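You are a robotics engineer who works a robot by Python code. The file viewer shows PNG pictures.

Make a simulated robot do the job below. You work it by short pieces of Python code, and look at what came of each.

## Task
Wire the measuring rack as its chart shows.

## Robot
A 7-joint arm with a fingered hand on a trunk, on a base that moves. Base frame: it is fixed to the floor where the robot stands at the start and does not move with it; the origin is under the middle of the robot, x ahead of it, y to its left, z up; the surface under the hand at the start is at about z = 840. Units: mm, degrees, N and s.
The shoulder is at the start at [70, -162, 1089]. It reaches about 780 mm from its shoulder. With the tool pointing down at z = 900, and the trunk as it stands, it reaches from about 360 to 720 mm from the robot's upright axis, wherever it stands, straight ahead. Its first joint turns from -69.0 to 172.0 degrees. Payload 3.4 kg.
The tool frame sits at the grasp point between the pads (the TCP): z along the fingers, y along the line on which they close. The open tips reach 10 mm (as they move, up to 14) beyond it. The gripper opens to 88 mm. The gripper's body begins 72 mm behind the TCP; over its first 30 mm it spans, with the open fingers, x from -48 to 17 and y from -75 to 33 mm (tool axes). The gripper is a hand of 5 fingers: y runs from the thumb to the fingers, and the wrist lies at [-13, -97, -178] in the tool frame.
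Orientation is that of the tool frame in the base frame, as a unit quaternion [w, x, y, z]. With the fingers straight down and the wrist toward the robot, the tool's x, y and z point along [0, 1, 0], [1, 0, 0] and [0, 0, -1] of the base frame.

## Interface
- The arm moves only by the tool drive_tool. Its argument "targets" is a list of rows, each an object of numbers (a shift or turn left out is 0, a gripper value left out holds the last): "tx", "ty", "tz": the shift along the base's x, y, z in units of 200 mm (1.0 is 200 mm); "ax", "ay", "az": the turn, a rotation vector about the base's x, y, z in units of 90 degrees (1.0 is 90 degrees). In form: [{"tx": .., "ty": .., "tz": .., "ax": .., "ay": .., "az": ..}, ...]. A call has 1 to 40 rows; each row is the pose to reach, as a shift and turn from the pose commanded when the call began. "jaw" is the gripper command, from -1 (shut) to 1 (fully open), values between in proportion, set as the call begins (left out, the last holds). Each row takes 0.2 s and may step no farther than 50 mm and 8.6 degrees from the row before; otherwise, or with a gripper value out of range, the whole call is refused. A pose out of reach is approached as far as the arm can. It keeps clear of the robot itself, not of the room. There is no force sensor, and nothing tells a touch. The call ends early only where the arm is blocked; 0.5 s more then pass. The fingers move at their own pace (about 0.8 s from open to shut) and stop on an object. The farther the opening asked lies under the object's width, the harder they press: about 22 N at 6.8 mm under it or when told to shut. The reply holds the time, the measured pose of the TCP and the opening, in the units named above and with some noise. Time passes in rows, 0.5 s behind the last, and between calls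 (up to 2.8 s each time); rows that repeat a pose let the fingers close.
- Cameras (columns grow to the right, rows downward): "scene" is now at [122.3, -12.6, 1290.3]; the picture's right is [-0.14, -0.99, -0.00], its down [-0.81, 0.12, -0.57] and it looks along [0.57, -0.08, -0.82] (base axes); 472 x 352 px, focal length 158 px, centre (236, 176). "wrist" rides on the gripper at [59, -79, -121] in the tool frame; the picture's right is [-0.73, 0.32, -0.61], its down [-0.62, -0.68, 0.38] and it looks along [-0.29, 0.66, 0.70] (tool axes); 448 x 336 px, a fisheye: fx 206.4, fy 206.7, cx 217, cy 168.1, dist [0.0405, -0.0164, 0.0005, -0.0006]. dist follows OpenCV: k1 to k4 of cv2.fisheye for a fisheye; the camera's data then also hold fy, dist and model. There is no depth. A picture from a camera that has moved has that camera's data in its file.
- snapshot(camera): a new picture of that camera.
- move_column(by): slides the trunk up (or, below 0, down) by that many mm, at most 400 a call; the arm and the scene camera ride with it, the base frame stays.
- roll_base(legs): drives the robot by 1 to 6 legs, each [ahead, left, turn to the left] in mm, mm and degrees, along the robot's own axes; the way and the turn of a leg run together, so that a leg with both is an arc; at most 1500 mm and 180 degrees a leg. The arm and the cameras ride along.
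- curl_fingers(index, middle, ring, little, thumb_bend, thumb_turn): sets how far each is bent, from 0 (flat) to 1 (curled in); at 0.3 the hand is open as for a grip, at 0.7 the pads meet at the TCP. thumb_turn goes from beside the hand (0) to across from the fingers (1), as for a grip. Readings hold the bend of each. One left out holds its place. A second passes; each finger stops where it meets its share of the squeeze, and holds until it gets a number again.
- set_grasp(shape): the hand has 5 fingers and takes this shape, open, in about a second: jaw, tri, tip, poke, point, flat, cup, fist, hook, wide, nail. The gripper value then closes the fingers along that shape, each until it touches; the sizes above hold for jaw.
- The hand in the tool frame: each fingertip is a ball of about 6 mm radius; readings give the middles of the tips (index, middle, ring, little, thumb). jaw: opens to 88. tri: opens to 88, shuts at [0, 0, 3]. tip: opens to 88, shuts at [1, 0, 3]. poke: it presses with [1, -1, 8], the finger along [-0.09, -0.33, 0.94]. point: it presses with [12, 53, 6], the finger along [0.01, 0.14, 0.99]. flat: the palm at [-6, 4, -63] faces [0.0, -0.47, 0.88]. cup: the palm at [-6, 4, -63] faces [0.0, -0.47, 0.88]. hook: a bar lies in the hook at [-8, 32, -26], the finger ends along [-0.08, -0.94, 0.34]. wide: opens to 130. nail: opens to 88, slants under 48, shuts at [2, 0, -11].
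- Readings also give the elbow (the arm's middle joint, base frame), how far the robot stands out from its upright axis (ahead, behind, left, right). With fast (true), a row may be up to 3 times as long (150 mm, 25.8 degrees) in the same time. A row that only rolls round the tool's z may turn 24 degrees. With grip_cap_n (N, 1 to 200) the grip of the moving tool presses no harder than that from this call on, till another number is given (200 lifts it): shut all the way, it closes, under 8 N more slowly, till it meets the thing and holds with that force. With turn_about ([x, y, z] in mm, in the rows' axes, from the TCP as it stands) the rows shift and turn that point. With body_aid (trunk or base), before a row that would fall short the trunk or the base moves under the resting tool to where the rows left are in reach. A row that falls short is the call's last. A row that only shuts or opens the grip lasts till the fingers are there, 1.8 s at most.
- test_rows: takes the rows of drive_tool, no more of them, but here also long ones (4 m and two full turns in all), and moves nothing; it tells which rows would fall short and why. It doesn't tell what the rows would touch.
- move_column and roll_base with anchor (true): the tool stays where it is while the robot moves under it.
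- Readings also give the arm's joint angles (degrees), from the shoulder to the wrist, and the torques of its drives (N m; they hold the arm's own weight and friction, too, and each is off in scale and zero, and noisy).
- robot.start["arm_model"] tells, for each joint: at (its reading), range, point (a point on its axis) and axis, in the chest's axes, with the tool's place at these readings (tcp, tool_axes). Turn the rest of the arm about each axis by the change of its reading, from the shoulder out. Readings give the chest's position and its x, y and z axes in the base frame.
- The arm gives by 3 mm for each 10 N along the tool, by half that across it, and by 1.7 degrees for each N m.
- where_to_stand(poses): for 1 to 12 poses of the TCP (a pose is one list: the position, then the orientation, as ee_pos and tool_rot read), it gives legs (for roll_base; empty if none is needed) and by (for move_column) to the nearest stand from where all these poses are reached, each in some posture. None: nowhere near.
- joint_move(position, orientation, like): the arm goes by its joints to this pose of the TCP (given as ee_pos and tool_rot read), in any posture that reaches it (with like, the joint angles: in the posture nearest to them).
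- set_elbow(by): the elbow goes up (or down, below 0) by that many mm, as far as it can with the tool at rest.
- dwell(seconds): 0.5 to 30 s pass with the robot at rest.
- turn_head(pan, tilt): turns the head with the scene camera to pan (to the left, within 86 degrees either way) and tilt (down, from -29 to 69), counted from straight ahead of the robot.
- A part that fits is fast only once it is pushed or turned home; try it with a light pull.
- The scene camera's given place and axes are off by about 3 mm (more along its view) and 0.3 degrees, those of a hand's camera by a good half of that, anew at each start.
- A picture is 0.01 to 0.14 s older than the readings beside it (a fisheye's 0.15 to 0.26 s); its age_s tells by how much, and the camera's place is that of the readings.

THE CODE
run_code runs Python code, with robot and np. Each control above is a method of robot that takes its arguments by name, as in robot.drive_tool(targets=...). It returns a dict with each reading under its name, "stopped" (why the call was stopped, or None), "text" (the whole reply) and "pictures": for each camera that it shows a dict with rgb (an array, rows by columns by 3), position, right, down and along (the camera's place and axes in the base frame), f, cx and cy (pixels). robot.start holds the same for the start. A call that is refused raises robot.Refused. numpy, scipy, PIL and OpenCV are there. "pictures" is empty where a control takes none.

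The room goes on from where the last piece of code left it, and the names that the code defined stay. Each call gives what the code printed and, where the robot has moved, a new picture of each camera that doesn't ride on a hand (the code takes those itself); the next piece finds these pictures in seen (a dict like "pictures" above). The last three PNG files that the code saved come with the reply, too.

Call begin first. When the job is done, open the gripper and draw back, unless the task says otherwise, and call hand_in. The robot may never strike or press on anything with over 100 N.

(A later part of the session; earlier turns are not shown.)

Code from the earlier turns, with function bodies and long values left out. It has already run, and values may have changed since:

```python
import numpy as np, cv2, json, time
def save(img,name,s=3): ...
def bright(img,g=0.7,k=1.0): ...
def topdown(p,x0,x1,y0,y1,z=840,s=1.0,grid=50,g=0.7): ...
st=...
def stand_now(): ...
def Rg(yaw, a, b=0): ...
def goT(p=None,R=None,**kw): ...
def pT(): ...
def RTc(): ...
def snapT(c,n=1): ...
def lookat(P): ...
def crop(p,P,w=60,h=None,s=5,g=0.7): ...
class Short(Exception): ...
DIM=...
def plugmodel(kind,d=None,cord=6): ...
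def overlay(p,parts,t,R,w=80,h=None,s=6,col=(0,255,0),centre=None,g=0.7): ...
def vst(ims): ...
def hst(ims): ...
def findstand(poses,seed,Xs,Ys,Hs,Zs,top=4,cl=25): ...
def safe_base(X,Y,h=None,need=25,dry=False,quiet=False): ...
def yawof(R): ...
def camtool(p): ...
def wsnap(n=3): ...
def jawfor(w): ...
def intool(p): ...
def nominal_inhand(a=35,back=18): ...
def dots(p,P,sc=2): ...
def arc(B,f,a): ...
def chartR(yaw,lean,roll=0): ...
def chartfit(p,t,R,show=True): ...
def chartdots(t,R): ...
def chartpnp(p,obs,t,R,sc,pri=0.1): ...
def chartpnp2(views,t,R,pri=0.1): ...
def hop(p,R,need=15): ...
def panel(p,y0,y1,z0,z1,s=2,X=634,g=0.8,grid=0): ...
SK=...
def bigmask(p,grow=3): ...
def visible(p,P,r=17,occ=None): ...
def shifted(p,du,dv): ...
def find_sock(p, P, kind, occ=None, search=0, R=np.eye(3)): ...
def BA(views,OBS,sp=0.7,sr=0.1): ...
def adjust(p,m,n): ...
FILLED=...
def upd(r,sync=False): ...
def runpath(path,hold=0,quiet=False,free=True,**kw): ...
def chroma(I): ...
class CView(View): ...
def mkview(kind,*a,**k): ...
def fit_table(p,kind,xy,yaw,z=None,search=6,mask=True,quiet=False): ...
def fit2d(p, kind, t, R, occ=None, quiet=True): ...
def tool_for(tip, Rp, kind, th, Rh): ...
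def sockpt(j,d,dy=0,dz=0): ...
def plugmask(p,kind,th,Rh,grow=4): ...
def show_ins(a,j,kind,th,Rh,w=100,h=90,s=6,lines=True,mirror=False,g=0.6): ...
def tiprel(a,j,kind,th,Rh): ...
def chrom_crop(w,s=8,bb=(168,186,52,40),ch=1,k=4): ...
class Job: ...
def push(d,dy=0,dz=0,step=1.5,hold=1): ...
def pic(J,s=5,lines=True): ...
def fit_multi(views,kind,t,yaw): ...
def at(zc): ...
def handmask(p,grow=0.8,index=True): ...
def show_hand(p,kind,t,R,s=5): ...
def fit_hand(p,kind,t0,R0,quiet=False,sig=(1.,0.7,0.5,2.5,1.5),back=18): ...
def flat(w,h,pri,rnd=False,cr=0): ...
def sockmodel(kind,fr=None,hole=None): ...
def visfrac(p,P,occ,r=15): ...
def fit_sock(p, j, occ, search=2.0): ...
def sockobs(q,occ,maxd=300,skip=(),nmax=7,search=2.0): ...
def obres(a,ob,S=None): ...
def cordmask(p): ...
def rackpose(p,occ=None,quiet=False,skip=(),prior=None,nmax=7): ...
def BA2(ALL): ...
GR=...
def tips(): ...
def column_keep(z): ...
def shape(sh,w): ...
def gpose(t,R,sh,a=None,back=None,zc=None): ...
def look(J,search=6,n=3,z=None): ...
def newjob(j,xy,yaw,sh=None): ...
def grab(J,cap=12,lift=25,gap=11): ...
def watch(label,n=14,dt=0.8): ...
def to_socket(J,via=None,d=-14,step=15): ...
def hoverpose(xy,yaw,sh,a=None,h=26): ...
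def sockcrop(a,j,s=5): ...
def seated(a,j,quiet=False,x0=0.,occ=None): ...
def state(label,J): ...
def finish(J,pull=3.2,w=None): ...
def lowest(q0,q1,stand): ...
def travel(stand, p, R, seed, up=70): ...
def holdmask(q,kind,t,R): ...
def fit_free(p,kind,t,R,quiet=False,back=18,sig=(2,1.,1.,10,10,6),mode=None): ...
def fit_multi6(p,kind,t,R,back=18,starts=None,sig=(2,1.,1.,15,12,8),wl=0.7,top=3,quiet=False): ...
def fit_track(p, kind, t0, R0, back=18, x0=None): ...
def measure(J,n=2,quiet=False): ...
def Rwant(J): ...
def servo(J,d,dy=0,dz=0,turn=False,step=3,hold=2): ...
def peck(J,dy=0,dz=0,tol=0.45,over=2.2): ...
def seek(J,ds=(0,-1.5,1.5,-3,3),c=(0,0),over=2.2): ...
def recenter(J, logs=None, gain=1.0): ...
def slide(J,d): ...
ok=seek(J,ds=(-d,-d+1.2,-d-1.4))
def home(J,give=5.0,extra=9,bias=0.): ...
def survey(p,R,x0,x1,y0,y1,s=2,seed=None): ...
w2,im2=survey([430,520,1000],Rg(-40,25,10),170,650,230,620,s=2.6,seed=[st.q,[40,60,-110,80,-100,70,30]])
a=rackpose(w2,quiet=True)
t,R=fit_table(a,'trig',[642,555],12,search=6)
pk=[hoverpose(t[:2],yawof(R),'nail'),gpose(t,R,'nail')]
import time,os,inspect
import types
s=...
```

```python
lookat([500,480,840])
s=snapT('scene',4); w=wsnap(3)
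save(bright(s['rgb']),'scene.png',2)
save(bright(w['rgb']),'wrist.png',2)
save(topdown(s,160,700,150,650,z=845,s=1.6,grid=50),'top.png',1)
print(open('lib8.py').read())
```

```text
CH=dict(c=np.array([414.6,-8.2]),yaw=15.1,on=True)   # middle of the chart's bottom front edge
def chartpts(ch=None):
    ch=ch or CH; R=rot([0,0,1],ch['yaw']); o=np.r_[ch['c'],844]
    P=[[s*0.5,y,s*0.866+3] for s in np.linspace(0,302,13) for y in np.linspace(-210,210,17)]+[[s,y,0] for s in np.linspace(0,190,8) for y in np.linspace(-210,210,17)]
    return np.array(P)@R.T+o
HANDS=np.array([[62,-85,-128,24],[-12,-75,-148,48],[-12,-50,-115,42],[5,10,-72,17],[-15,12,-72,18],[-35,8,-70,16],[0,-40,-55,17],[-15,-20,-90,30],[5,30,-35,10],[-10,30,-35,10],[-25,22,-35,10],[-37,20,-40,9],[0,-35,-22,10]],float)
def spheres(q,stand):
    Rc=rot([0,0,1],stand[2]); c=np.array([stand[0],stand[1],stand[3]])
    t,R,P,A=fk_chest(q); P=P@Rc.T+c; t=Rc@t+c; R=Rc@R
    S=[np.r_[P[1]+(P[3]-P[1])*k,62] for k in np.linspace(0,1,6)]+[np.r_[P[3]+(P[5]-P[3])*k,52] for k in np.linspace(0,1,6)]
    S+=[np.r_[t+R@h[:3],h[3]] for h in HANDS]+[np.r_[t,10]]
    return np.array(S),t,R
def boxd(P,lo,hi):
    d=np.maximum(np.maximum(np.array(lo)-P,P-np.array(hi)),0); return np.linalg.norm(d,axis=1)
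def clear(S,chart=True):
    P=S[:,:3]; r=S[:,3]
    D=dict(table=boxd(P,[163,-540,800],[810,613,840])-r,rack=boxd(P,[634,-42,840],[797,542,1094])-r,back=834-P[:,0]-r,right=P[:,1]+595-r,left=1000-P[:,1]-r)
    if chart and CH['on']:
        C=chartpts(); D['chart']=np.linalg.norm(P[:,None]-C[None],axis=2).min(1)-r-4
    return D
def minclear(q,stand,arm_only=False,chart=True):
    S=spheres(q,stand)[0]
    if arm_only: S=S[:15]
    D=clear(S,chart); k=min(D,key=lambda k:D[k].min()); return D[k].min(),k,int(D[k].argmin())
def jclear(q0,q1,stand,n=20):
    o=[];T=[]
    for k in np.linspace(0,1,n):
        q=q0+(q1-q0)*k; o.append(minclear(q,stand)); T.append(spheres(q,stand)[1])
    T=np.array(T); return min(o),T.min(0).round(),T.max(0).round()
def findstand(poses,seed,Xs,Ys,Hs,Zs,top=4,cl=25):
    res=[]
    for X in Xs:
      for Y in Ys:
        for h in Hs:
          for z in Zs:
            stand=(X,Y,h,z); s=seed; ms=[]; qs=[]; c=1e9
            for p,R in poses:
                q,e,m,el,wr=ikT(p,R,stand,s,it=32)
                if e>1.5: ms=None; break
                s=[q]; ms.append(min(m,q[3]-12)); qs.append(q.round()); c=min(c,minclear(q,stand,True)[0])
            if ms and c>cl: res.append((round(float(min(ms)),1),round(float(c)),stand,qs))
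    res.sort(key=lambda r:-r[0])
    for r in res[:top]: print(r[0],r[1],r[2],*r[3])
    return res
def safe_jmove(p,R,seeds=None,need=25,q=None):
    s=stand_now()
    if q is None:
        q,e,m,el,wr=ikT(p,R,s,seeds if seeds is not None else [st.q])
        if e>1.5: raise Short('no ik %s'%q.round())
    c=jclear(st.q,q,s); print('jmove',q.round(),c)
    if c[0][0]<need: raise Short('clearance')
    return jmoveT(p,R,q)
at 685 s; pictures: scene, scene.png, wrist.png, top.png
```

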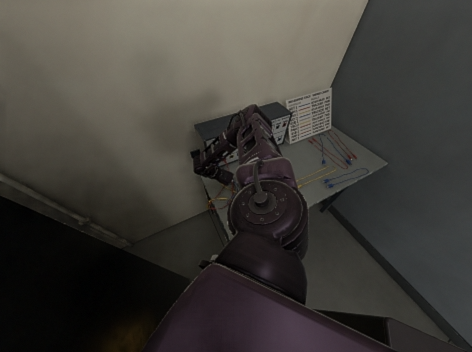

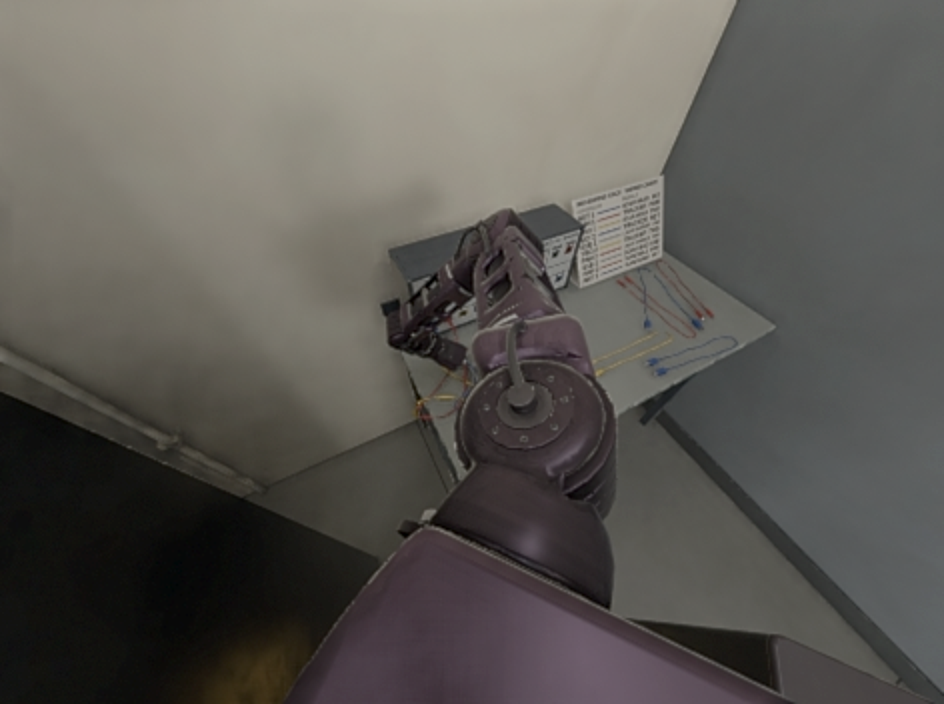

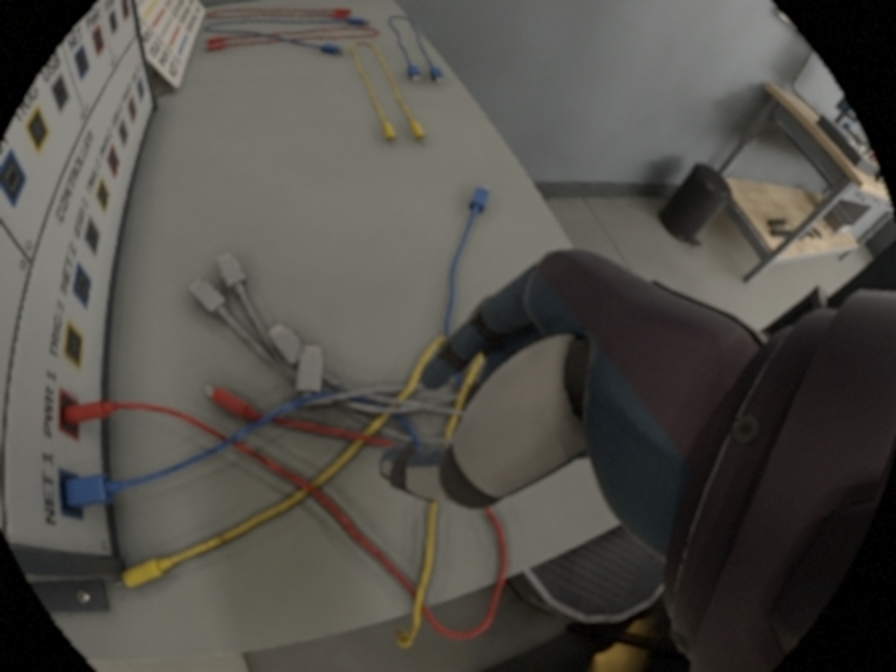

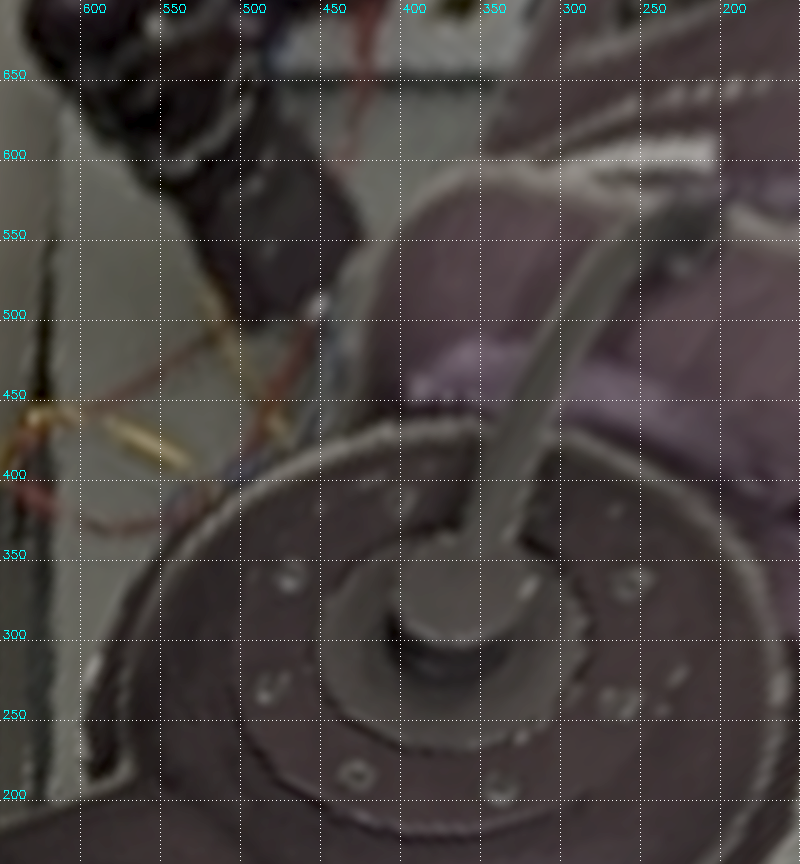

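```python
save(topdown(w,200,720,200,680,z=845,s=2,grid=50),'top.png',1)
print(st.q, RTc().round(2))
```

```text
[  70.6   70.1 -118.1   89.1 -111.1   77.2   31.2] [[ 0.65 -0.63  0.42]
 [-0.64 -0.75 -0.15]
 [ 0.42 -0.17 -0.89]]
at 685 s; pictures: top.png
```

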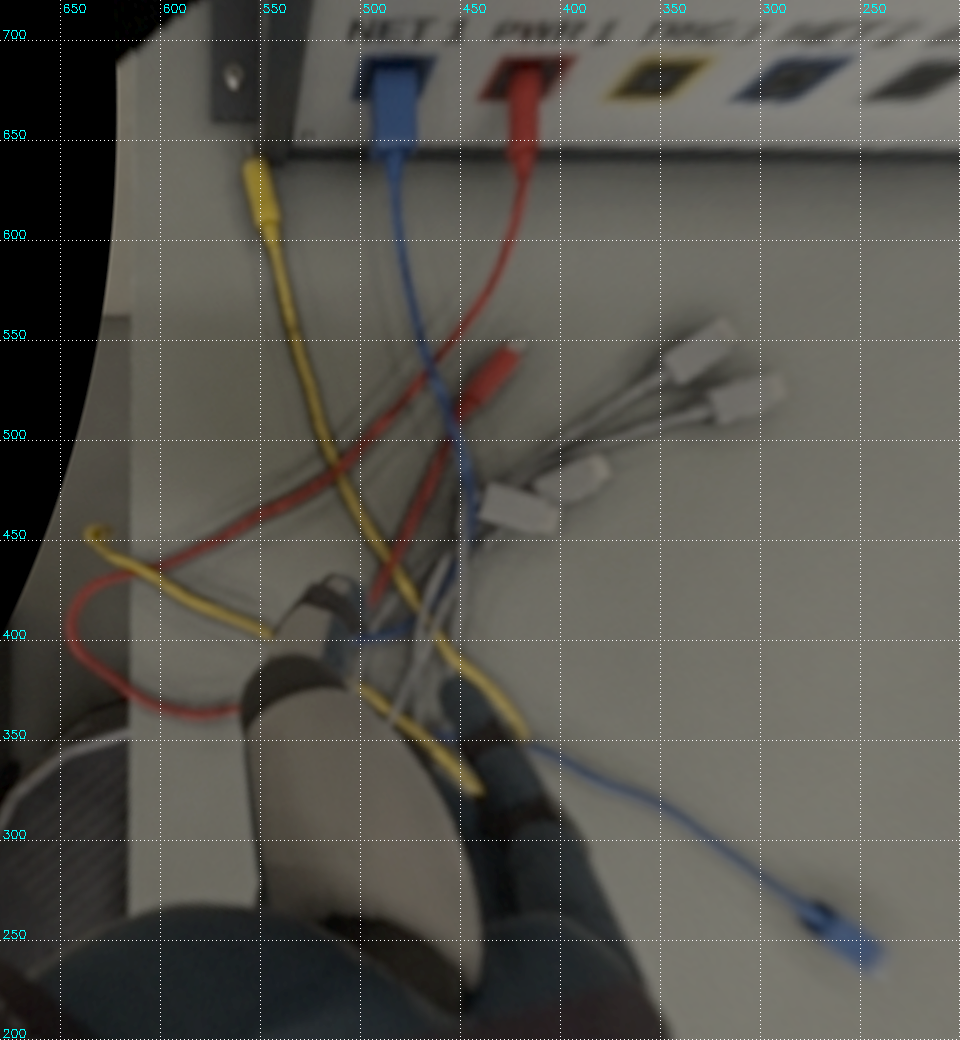

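```python
try:
    goT([270,520,990],quiet=True,hold=1)
except Short as e: print(e); goT([310,520,990],quiet=True,hold=1)
w2=wsnap(3); print(pT(),st.q)
save(topdown(w2,200,680,230,680,z=845,s=2.2,grid=50),'top.png',1)
```

```text
[270.05 520.35 990.25] [  60.4   74.4 -121.6  120.5 -125.5   80.9   62.8]
at 687 s; pictures: scene, top.png
```

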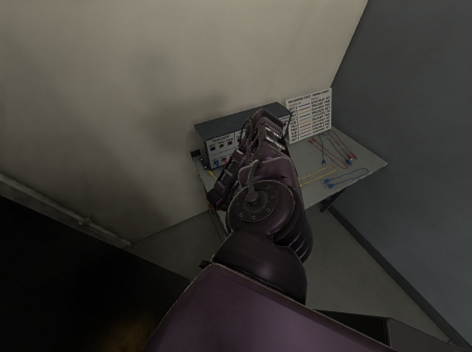

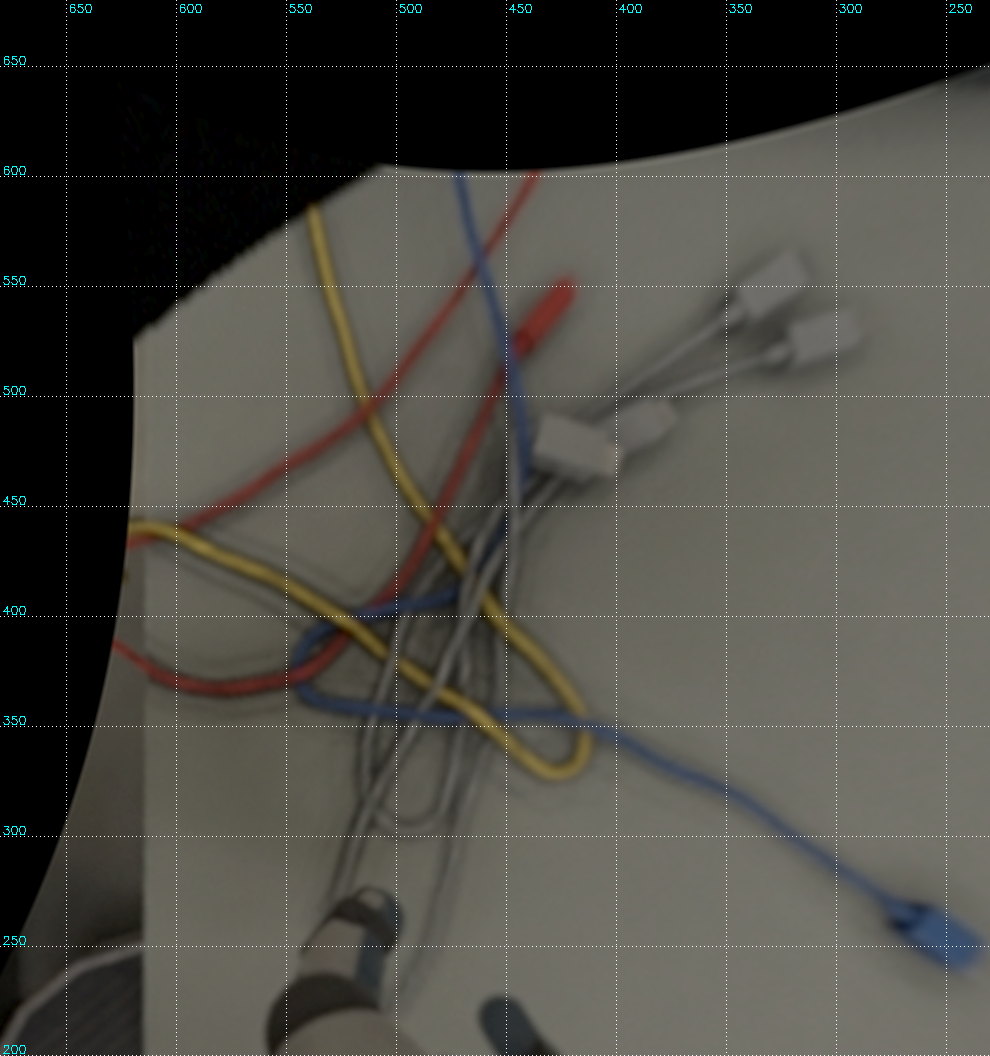

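```python
def inspose(j,sh,d=0,a=None):
    g=GR[sh]; R=RK@Rg(0,a or g['a']); return sockpt(j,d-DIM[SK[j]][3]-g['back'])-R@g['P'],R
J=newjob(2,(641.2,555.9),12.9); J.back=22
pg=gpose(J.t,J.R,'nail',back=22)
poses=[pg,(pg[0]+[-70,-10,40],pg[1]),inspose(2,'nail',-60),inspose(2,'nail',20)]
r=findstand(poses,[np.array([63,63,-108,59,-141,54,-15.])],[-160,-130,-100],[670,705],[20,30,40],[1230,1270,1310],top=6,cl=-15)
```

```text
13.9 -2 (-100, 670, 30, 1310) [  57.   30. -114.   27. -134.   46.  -17.] [  67.   50. -118.   75. -148.   67.    3.] [  60.   65. -109.   72. -146.   62.   -1.] [  59.   48. -108.   33. -130.   47.  -23.]
13.8 -2 (-130, 670, 40, 1270) [  59.   48. -110.   40. -135.   49.  -16.] [  65.   66. -110.   80. -148.   67.   -2.] [  53.   79.  -99.   73. -143.   60.   -6.] [  56.   61. -100.   35. -127.   47.  -29.]
13.1 -2 (-100, 670, 40, 1310) [  54.   46. -112.   42. -139.   48.   -7.] [  60.   64. -112.   81. -151.   67.    6.] [  47.   76. -101.   75. -147.   58.    4.] [  51.   62. -102.   41. -132.   46.  -17.]
12.8 -2 (-100, 705, 20, 1270) [  64.   28. -115.   35. -137.   49.  -20.] [  74.   46. -119.   78. -147.   68.   -4.] [  70.   60. -112.   72. -145.   63.  -10.] [  67.   41. -109.   31. -129.   48.  -32.]
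12.5 -2 (-130, 705, 40, 1270) [  57.   52. -108.   41. -136.   46.  -17.] [  60.   71. -106.   80. -150.   64.   -4.] [  48.   80.  -96.   70. -142.   54.   -8.] [  52.   60.  -97.   25. -121.   41.  -38.]
12.3 -2 (-130, 705, 40, 1230) [  63.   59. -107.   54. -139.   53.  -17.] [  64.   76. -103.   87. -149.   69.   -9.] [  50.   86.  -91.   77. -142.   59.  -13.] [  57.   70.  -94.   41. -130.   49.  -34.]
at 687 s; pictures: none, as the robot has not moved
```

```python
safe_base(-120,685,35)
shape('nail',24)
goT([470,540,960],pg[1],quiet=True)
column_keep(1265)
print(st.q)
goT(pg[0]+[-34,0,22],pg[1],step=15,hold=2,quiet=True)
im=look(J,6); print(J.off)
save(hst([im,cv2.resize(bright(J.a['rgb']),None,fx=1.5,fy=1.5)]),'fit.png',1)
```

```text
base [-125.2  685.3   35. ]
t 688.7 posT [255.6 474.  989.9] err [0. 0. 0.] rerr [0. 0. 0.] q [  60   74 -122  120 -126   81   63] elb [ 261  408 1353] w 28.7 chz 1419.2
t 696.5 posT [472.7 538.6 961.6] err [ 2.  -1.3  1.1] rerr [0.1 0.1 0.1] q [  94   71 -140  111 -148   81    9] elb [ 291  430 1284] w 24.5 chz 1299.8
[  94.2   70.7 -139.8  111.1 -148.4   81.3    9.4]
fit trig [635.9 551.9 846.2] 13.1 rms 2.7
[ 0.49 -0.55 -0.7 ]
at 700 s; pictures: scene, fit.png
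```

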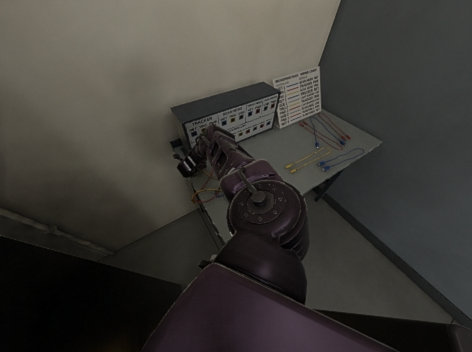

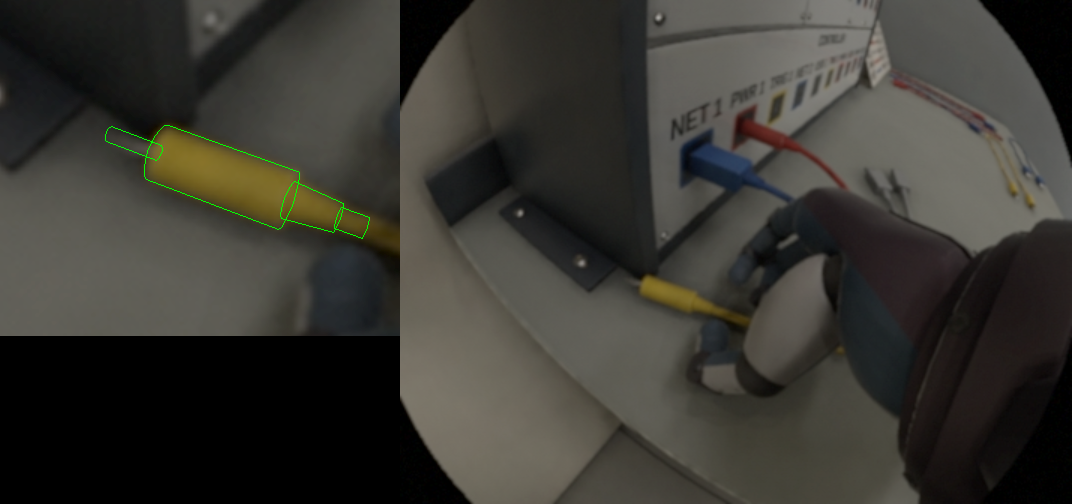

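```python
J.back=21
ims=grab(J,cap=12,lift=12)
save(hst(ims),'fit.png',1)
```

```text
fit trig [635.6 552.4 846.2] 13.4 rms 5.0
off [ 0.5 -0.8 -0.4] ix [2.1, 18.1, -11.1] th [1.8, -18.6, -12.3] d 36.7 w 24.5
shut ix [3.0, 4.7, -9.4] th [2.9, -13.9, -10.7] d 18.6 w 3.8
fit trig [635.2 554.1 846.2] 17.1 rms 6.2
pinch in plug [-20.2   0.5   0.1] true-cmd [ 0.9 -0.9 -0.1]
lift ix [2.6, 5.8, -8.7] th [2.9, -13.9, -10.7] d 19.8 w 3.7
inhand 2d [ 0.05 -0.13 -0.22] -> dx [ 0.1  0.1 -0.  -0.2  0.1] tip [29.89 -6.59  8.43] yaw,a [ 4.3 34.2]
at 707 s; pictures: scene, fit.png
```

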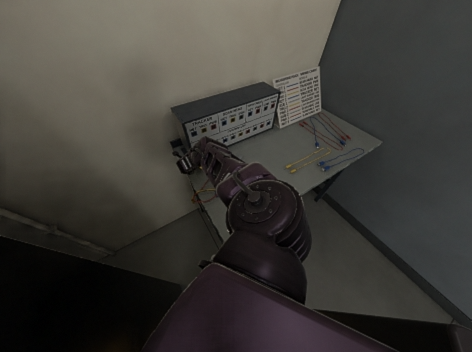

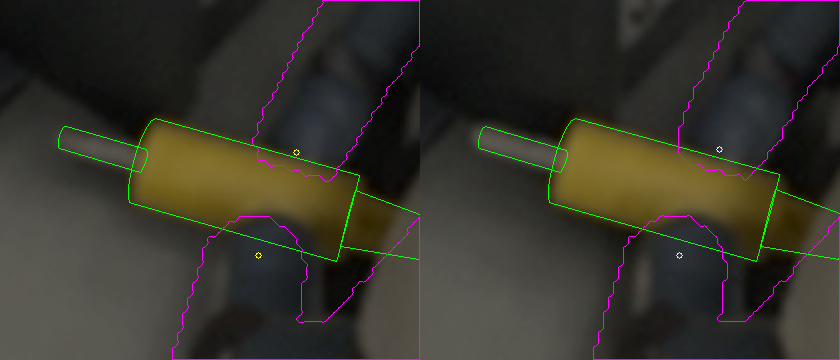

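```python
p,R=tool_for(sockpt(J.j,-14),RK,J.kind,J.th,J.Rh); print(p.round(1))
via=[(pT()+[-25,0,10],RTc()),(np.array([575,535,930.]),RTc()),(np.array([565,410,935.]),R)]
to_socket(J,via)
d=recenter(J)
save(hst([pic(J),show_hand(J.a,J.kind,J.th,J.Rh),cv2.resize(bright(J.a['rgb']),None,fx=1.2,fy=1.2)]),'fit.png',1)
```

```text
[595.7 385.5 891.1]
t 712.2 posT [598.  384.  889.5] err [ 1.7 -1.1 -1.2] rerr [ 0.1  0.1 -0.1] q [  66   59 -123   47 -125   49  -11] elb [ 298  476 1208] w 3.2 chz 1295.6
  tip [-12.8  -5.2  -0.3] ang [-6.4  0.1  3.8] trk [-0.2 -0.4  7. ] rms 8 off [ 1.7 -1.3 -0.5] n 6 w 3.2 tq5 -0.64
  tip [-6.9  1.8  0.1] ang [1.3 0.1 3.1] trk [-0.5 -0.6  5.2] rms 8 off [ 1.  -0.7 -0.2] n 6 w 3.2 tq5 -0.55
pinch in plug [-19.5  -0.4  -0.3] -> nearer by -0.8
at 717 s; pictures: scene, fit.png
```

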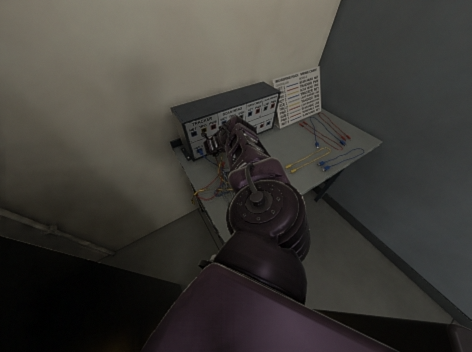

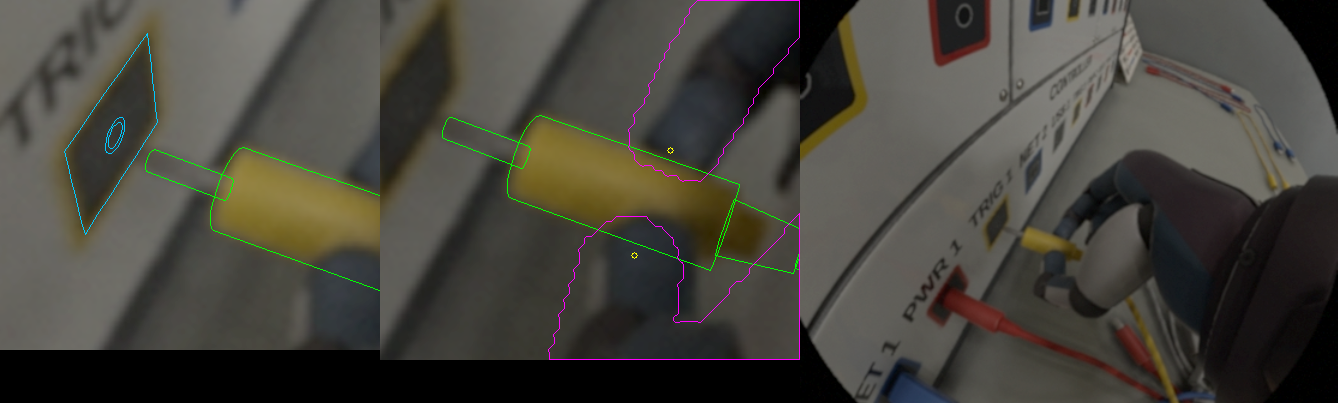

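```python
ok=seek(J,ds=(-0.5,-1.9,0.9,-3.3,2.3)); print(ok)
save(hst([pic(J),pic(J,lines=False)]),'fit.png',1)
```

```text
peck aim [-0.3 -0.4] from [-2.7 -0.1  0.4] [-0.  0.  4.]  tip [-1.3 -0.1  0.1] ang [2.1 0.2 2.6] trk [-2.3 -1.   4.3] rms 9 off [-1.5 -2.7 -0.2] n 6 w 3.7 tq5 -1.17
peck aim [-1.  -1.6] from [-2.9 -1.5 -2.3] [0. 0. 9.]  tip [-1.  -1.6 -2.3] ang [2.  0.4 7.1] trk [-2.9 -2.7 13.1] rms 9 off [-2.4 -2.2  0. ] n 6 w 1.8 tq5 -1.05
peck aim [0.4 0.8] from [-2.4  0.6  0.6] [-4. -0. 11.]  tip [-0.4  4.6  0.8] ang [2.8 0.4 6.7] trk [-3.4 -3.2 12.2] rms 9 off [-1.6 -1.7 -0. ] n 6 w 2.3 tq5 -0.83
peck aim [-1.7 -2.8] from [-2.7 -1.8 -2.6] [8. 1. 3.]  tip [-1.9 -6.1 -3.8] ang [8.2 0.6 3.1] trk [-9.3 -0.3  5.8] rms 10 off [ 0.  -1.6 -0.3] n 6 w 0.3 tq5 -0.42
Traceback (most recent call last):
  File "code124", line 1, in <module>
    ok=seek(J,ds=(-0.5,-1.9,0.9,-3.3,2.3)); print(ok)
  File "code101", line 19, in seek
    ok=peck(J,dy,dz,over=over)
  File "code101", line 13, in peck
    push(over-J.rel[0],step=1.5,hold=2); print('peck aim',np.round([dy,dz],1),'from',r0.round(1),a0.round(0),end=''); measure(J)
                                                                                                                      ~~~~~~~^^^
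Short: plug lost? ix [3.9, 0.5, -12.8] th [1.4, -8.6, -13.4] d 9.5 w 0.3
at 752 s; pictures: scene
```

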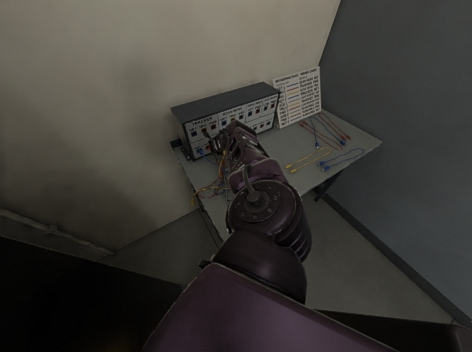

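```python
w=wsnap(3)
ims=[]
for l in J.log[2:]:
    a=l[0]; im=crop(a,sockpt(J.j,-12),80,60,3,0.6); ims.append(im)
print(len(ims))
rows=[hst(ims[i:i+6]) for i in range(0,len(ims),6)]
save(vst(rows),'fit.png',1); save(bright(w['rgb']),'wrist.png',2)
for l in J.log: print(l[5].round(1),l[0]['tips'][0],l[0]['tips'][4])
```

```text
27
[-0.2 -0.4  7. ] [ 3.   5.6 -8.2] [  2.9 -13.9 -10.7]
[-0.5 -0.6  5.2] [ 3.   5.6 -8.2] [  2.9 -13.9 -10.7]
[-0.7 -0.7  4.3] [ 3.   5.6 -8.2] [  2.9 -13.9 -10.7]
[-0.8 -0.7  4.1] [ 3.   5.6 -8.2] [  2.9 -13.9 -10.7]
[-0.4 -0.8  7. ] [ 3.   5.6 -8.2] [  2.9 -13.9 -10.7]
[-1.2 -1.8  2.9] [  3.4   5.3 -10.1] [  0.8 -13.9 -11.2]
[-0.8 -1.5  7.4] [  3.4   5.3 -10.1] [  1.5 -14.4 -11. ]
[-0.7 -1.5  7.2] [  3.4   5.3 -10.1] [  1.5 -14.4 -11. ]
[-2.3 -1.   4.3] [  3.4   5.3 -10.1] [  0.5 -14.3 -11.7]
[-0.8 -1.8 14.5] [ 4.4  3.6 -9. ] [  4.  -14.5 -11.4]
[-0.1 -1.6 15. ] [ 4.4  3.6 -9. ] [  4.  -14.5 -11.4]
[-0.4 -1.8 16.3] [ 4.4  3.6 -9. ] [  4.  -14.5 -11.4]
[-0.4 -1.8 16.4] [ 4.4  3.6 -9. ] [  4.  -14.5 -11.4]
[-0.9 -2.  14.6] [ 4.4  3.6 -9. ] [  3.  -13.3 -10.8]
[-1.  -2.2 15.3] [ 4.4  3.6 -9. ] [  3.  -13.3 -10.8]
[-1.  -2.2 15.6] [ 4.4  3.6 -9. ] [  3.  -13.3 -10.8]
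[-2.9 -2.7 13.1] [ 4.4  3.6 -9. ] [  1.6 -13.7 -10.3]
[-1.6 -2.5 15.9] [ 4.2  4.8 -9.3] [  4.1 -14.  -10.7]
[-1.5 -2.8 20.2] [ 4.2  4.8 -9.3] [  4.1 -14.  -10.7]
[-1.5 -2.8 20.2] [ 4.2  4.8 -9.3] [  4.1 -14.  -10.7]
[-3.4 -3.2 12.2] [ 3.1  4.4 -8.6] [  2.4 -13.3 -12.2]
[-2.5 -3.3 17.7] [  3.3   3.3 -10. ] [  4.  -14.3 -11. ]
[-2.8 -3.4 15.9] [  3.3   3.3 -10. ] [  4.  -14.3 -11. ]
[-2.6 -3.4 16.5] [  3.3   3.3 -10. ] [  4.  -14.3 -11. ]
[-3.3 -3.7 12.4] [  3.3   3.3 -10. ] [  2.1 -14.4 -10.8]
[-3.3 -3.6 11.7] [  3.3   3.3 -10. ] [  2.1 -14.4 -10.8]
[-3.7 -3.8  8.4] [  3.3   3.3 -10. ] [  2.1 -14.4 -10.8]
[-4.2 -4.   6.1] [  3.3   3.3 -10. ] [  0.9 -13.3 -10.8]
[-9.3 -0.3  5.8] [  3.9   0.5 -12.8] [  1.4  -8.6 -13.4]
at 752 s; pictures: fit.png, wrist.png
```

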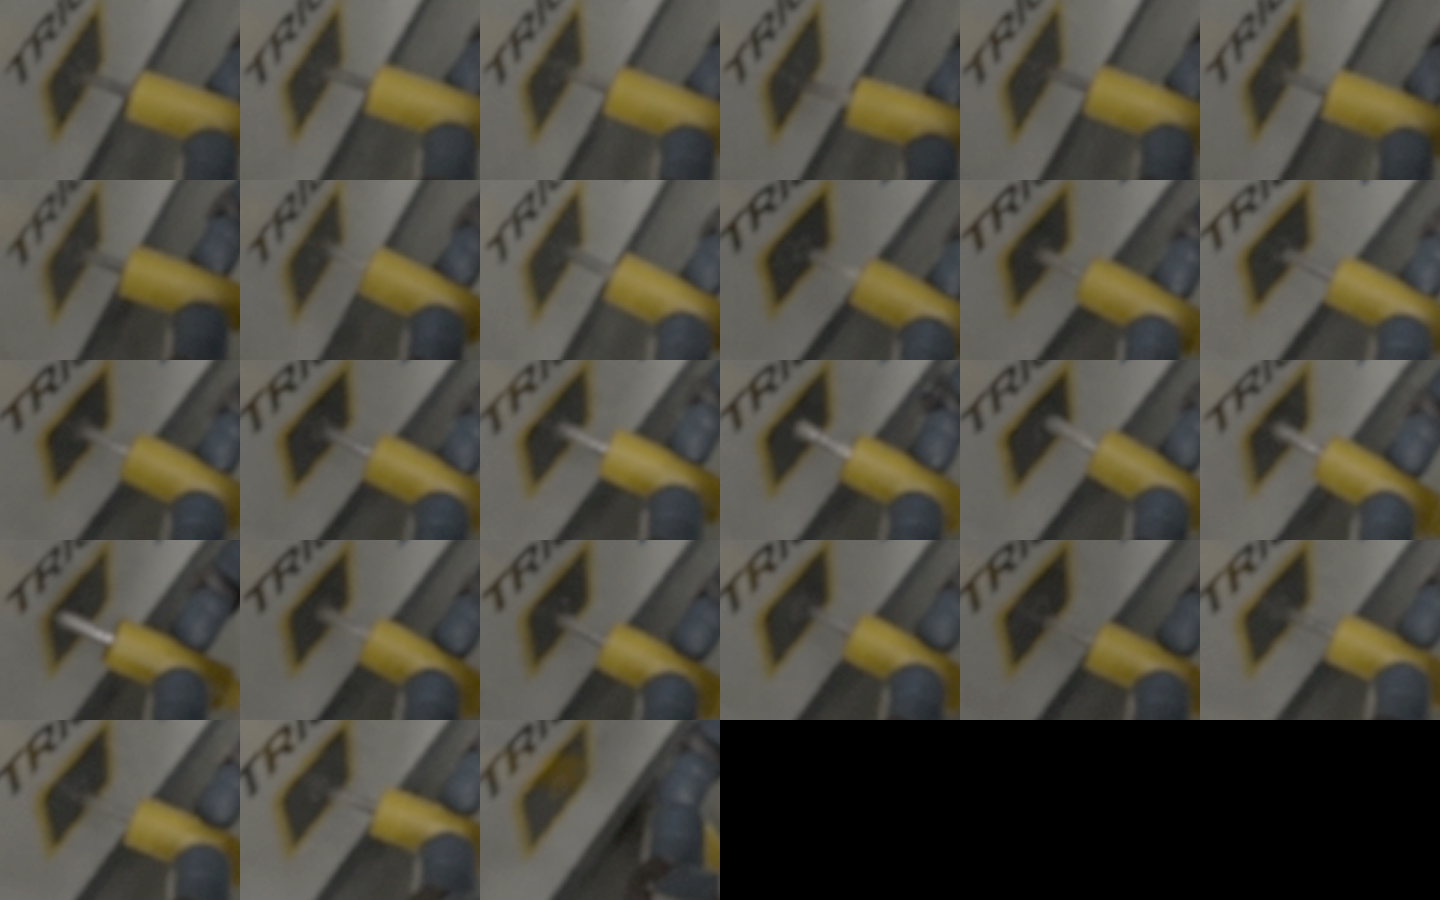

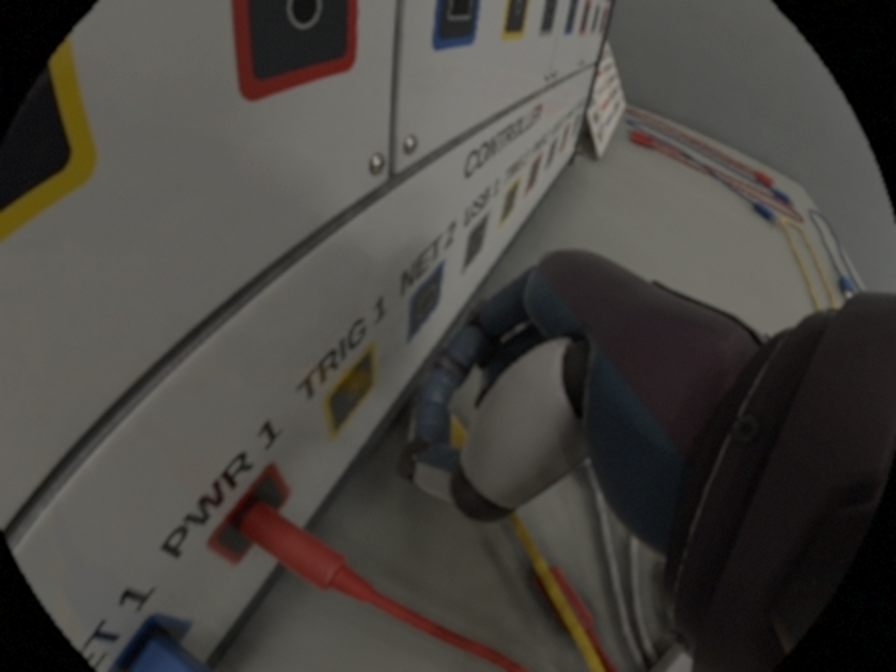

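```python
J0=J
ims=[];ims2=[]
for i in (4,8,16,20):
    a,th,Rh=J.log[i][:3]
    ims.append(show_ins(a,J.j,J.kind,th,Rh,44,40,9,lines=True,g=0.6)); ims2.append(show_ins(a,J.j,J.kind,th,Rh,44,40,9,lines=False,g=0.6))
ims2=[np.clip((i.astype(float)-50)*2,0,255).astype(np.uint8) for i in ims2]
save(vst([hst(ims),hst(ims2)]),'fit.png',1)
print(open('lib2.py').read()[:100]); 
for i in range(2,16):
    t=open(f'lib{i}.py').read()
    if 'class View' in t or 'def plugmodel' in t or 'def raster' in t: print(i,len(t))
```

```text
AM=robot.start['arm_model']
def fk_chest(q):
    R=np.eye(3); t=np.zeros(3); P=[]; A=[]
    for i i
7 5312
at 752 s; pictures: fit.png
```

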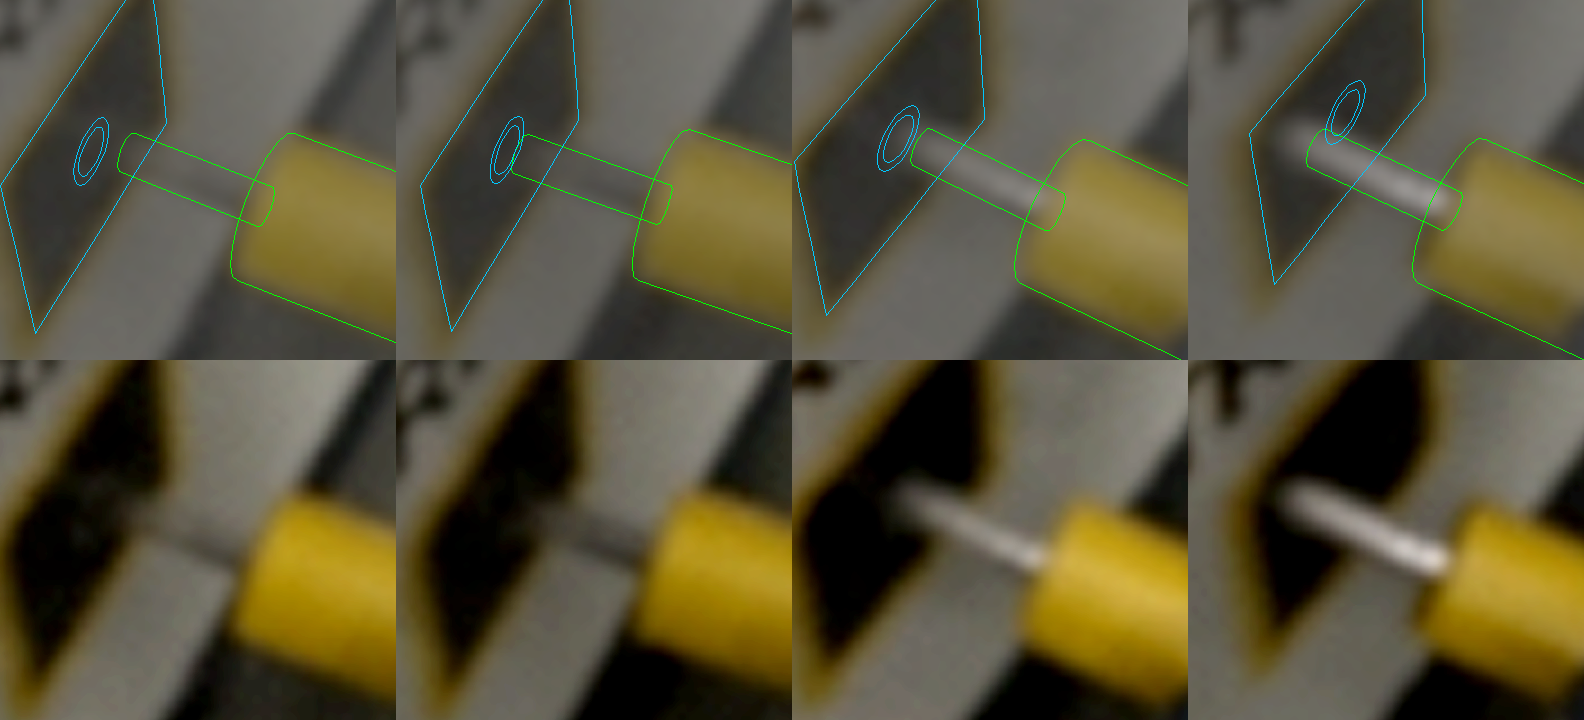

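```python
goT(pT()+[-25,0,5],quiet=True,free=False,jaw=jawfor(24))
goT([540,385,900],Rg(0,34),hold=2,quiet=True)
w=wsnap(4); a=rackpose(w)
save(topdown(a,450,650,300,520,z=846,s=4,grid=25),'top.png',1)
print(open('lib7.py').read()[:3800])
```

```text
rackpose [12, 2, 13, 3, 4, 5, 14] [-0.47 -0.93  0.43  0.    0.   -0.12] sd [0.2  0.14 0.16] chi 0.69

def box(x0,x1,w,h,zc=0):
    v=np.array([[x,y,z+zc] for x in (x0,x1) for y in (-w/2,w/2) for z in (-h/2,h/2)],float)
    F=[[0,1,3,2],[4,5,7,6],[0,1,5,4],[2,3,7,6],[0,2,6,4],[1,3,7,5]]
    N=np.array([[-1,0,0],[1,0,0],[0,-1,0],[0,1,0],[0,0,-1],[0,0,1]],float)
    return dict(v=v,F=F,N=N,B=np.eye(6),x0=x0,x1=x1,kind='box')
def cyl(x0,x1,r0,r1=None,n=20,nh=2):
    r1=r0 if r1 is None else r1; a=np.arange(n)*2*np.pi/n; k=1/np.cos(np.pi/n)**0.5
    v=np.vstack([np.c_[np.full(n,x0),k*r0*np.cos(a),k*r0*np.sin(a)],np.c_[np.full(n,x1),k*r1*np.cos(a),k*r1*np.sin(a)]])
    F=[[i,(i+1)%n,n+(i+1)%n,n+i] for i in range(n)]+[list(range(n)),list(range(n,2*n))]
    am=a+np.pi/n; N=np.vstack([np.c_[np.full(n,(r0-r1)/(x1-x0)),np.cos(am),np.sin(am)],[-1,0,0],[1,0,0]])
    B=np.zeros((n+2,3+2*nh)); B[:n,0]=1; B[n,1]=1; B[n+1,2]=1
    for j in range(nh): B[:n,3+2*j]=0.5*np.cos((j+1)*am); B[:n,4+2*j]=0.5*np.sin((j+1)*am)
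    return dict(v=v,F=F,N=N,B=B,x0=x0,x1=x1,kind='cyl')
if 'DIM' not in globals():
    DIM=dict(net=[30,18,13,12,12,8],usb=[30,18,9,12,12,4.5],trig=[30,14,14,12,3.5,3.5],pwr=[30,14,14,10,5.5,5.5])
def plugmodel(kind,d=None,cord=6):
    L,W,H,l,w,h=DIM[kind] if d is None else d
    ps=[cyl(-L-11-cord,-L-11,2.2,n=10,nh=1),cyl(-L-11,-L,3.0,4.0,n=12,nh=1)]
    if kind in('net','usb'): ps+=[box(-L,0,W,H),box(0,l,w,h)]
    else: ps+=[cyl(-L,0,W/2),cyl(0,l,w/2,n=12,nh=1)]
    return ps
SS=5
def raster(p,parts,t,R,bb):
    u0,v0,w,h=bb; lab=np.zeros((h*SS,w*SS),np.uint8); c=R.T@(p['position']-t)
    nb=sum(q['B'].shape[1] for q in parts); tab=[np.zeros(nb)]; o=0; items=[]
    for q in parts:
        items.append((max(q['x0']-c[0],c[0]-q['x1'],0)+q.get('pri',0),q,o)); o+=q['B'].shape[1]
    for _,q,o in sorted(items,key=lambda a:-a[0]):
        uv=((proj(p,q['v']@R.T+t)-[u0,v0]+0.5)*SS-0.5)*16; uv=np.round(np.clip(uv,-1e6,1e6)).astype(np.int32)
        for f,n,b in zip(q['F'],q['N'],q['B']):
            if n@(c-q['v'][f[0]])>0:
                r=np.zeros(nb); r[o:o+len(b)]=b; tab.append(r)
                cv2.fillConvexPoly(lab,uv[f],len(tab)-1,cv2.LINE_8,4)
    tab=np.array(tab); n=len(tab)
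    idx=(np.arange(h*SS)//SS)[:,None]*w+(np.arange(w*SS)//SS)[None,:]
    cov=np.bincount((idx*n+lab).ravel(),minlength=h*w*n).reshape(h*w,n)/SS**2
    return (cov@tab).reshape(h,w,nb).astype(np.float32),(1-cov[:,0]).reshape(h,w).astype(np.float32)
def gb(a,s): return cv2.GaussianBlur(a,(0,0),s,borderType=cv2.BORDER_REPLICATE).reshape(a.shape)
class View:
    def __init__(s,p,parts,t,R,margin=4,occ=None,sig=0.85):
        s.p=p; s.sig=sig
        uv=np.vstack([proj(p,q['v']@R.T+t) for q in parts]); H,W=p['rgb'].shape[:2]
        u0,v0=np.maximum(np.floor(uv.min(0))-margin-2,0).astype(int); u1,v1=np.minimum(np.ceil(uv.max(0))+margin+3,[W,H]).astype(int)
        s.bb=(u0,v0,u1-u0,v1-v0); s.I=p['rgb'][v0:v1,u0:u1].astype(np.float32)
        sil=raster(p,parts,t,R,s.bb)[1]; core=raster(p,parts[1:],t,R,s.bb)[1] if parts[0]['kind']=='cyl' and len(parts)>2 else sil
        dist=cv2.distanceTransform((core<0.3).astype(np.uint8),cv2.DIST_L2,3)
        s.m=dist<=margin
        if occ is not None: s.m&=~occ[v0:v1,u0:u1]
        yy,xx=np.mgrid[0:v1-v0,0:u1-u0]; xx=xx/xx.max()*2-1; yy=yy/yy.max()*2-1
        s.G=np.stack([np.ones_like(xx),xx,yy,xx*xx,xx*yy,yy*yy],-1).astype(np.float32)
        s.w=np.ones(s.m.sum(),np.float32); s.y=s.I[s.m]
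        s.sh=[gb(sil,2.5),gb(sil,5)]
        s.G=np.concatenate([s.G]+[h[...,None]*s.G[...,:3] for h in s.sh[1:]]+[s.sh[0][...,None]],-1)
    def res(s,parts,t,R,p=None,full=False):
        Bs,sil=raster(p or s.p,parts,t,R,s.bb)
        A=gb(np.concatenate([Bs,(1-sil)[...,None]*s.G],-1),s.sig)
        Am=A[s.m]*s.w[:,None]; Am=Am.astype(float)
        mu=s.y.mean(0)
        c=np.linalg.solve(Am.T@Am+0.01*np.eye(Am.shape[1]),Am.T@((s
at 754 s; pictures: scene, top.png
```

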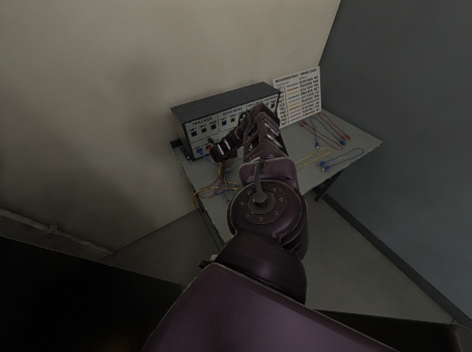

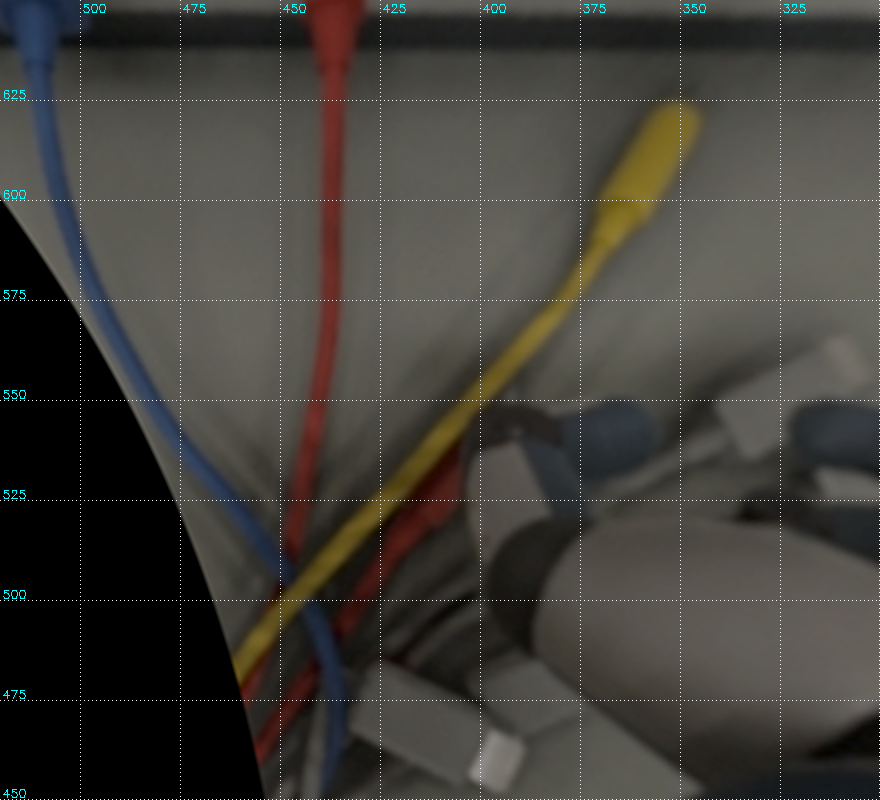

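```python
ims=[]
for i in (0,1,4,8,20,28):
    a,th,Rh=J.log[i][:3]
    c=crop(a,sockpt(J.j,0),110,110,4,1.0).astype(float)
    y=(c[...,0]+c[...,1])/2-c[...,2]
    ims.append(np.repeat(np.clip((y-np.median(y))*14+80,0,255)[...,None],3,2).astype(np.uint8))
save(vst([hst(ims[:3]),hst(ims[3:])]),'fit.png',1)
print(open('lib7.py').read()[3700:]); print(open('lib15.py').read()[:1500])
```

```text
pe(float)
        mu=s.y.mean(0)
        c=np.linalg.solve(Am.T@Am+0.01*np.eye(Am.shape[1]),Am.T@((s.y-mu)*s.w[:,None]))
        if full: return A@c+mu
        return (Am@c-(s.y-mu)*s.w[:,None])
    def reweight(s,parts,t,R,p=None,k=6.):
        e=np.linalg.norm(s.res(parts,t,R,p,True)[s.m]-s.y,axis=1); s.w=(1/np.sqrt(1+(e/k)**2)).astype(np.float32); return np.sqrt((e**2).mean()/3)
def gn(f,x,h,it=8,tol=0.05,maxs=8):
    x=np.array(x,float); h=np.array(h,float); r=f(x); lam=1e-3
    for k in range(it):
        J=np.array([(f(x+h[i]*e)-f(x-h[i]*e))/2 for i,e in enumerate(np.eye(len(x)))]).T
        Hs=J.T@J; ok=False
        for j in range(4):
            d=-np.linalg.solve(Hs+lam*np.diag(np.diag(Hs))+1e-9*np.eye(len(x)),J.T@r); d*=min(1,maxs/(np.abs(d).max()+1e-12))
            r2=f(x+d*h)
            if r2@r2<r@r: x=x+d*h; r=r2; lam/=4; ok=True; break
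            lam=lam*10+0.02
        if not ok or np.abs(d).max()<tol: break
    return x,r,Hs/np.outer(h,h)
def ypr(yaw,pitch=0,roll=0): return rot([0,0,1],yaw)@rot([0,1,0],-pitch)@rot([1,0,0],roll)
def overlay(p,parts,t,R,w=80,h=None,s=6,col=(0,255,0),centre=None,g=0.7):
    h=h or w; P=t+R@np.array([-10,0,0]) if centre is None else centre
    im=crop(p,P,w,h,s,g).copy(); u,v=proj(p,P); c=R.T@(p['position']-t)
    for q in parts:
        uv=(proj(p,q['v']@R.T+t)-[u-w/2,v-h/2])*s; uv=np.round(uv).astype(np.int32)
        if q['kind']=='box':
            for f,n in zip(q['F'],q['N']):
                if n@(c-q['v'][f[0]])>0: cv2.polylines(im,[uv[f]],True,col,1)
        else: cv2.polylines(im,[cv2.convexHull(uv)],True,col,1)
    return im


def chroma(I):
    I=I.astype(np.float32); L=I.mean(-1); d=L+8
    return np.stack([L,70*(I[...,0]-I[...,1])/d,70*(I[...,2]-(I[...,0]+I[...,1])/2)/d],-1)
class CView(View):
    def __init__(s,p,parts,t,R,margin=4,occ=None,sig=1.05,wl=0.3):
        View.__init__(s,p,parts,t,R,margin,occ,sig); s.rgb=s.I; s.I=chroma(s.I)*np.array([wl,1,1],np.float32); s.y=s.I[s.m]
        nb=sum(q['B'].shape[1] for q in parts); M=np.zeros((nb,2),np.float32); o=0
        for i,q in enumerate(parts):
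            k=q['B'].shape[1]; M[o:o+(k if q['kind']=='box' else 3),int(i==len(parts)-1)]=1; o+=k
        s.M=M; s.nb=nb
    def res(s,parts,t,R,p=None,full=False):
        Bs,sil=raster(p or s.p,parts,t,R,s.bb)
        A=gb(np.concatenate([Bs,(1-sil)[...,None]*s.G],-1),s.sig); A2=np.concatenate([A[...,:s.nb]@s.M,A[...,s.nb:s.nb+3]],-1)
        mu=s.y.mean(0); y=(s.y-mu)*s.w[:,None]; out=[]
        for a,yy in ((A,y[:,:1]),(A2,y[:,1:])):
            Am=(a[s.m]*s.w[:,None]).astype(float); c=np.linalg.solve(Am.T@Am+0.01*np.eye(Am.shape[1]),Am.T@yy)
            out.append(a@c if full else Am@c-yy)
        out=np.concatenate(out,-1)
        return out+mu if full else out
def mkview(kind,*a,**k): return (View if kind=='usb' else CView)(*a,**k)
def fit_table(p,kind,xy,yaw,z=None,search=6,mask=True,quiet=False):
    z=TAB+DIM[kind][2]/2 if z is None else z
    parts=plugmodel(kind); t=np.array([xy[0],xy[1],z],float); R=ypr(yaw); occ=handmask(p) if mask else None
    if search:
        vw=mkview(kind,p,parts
at 754 s; pictures: fit.png
```

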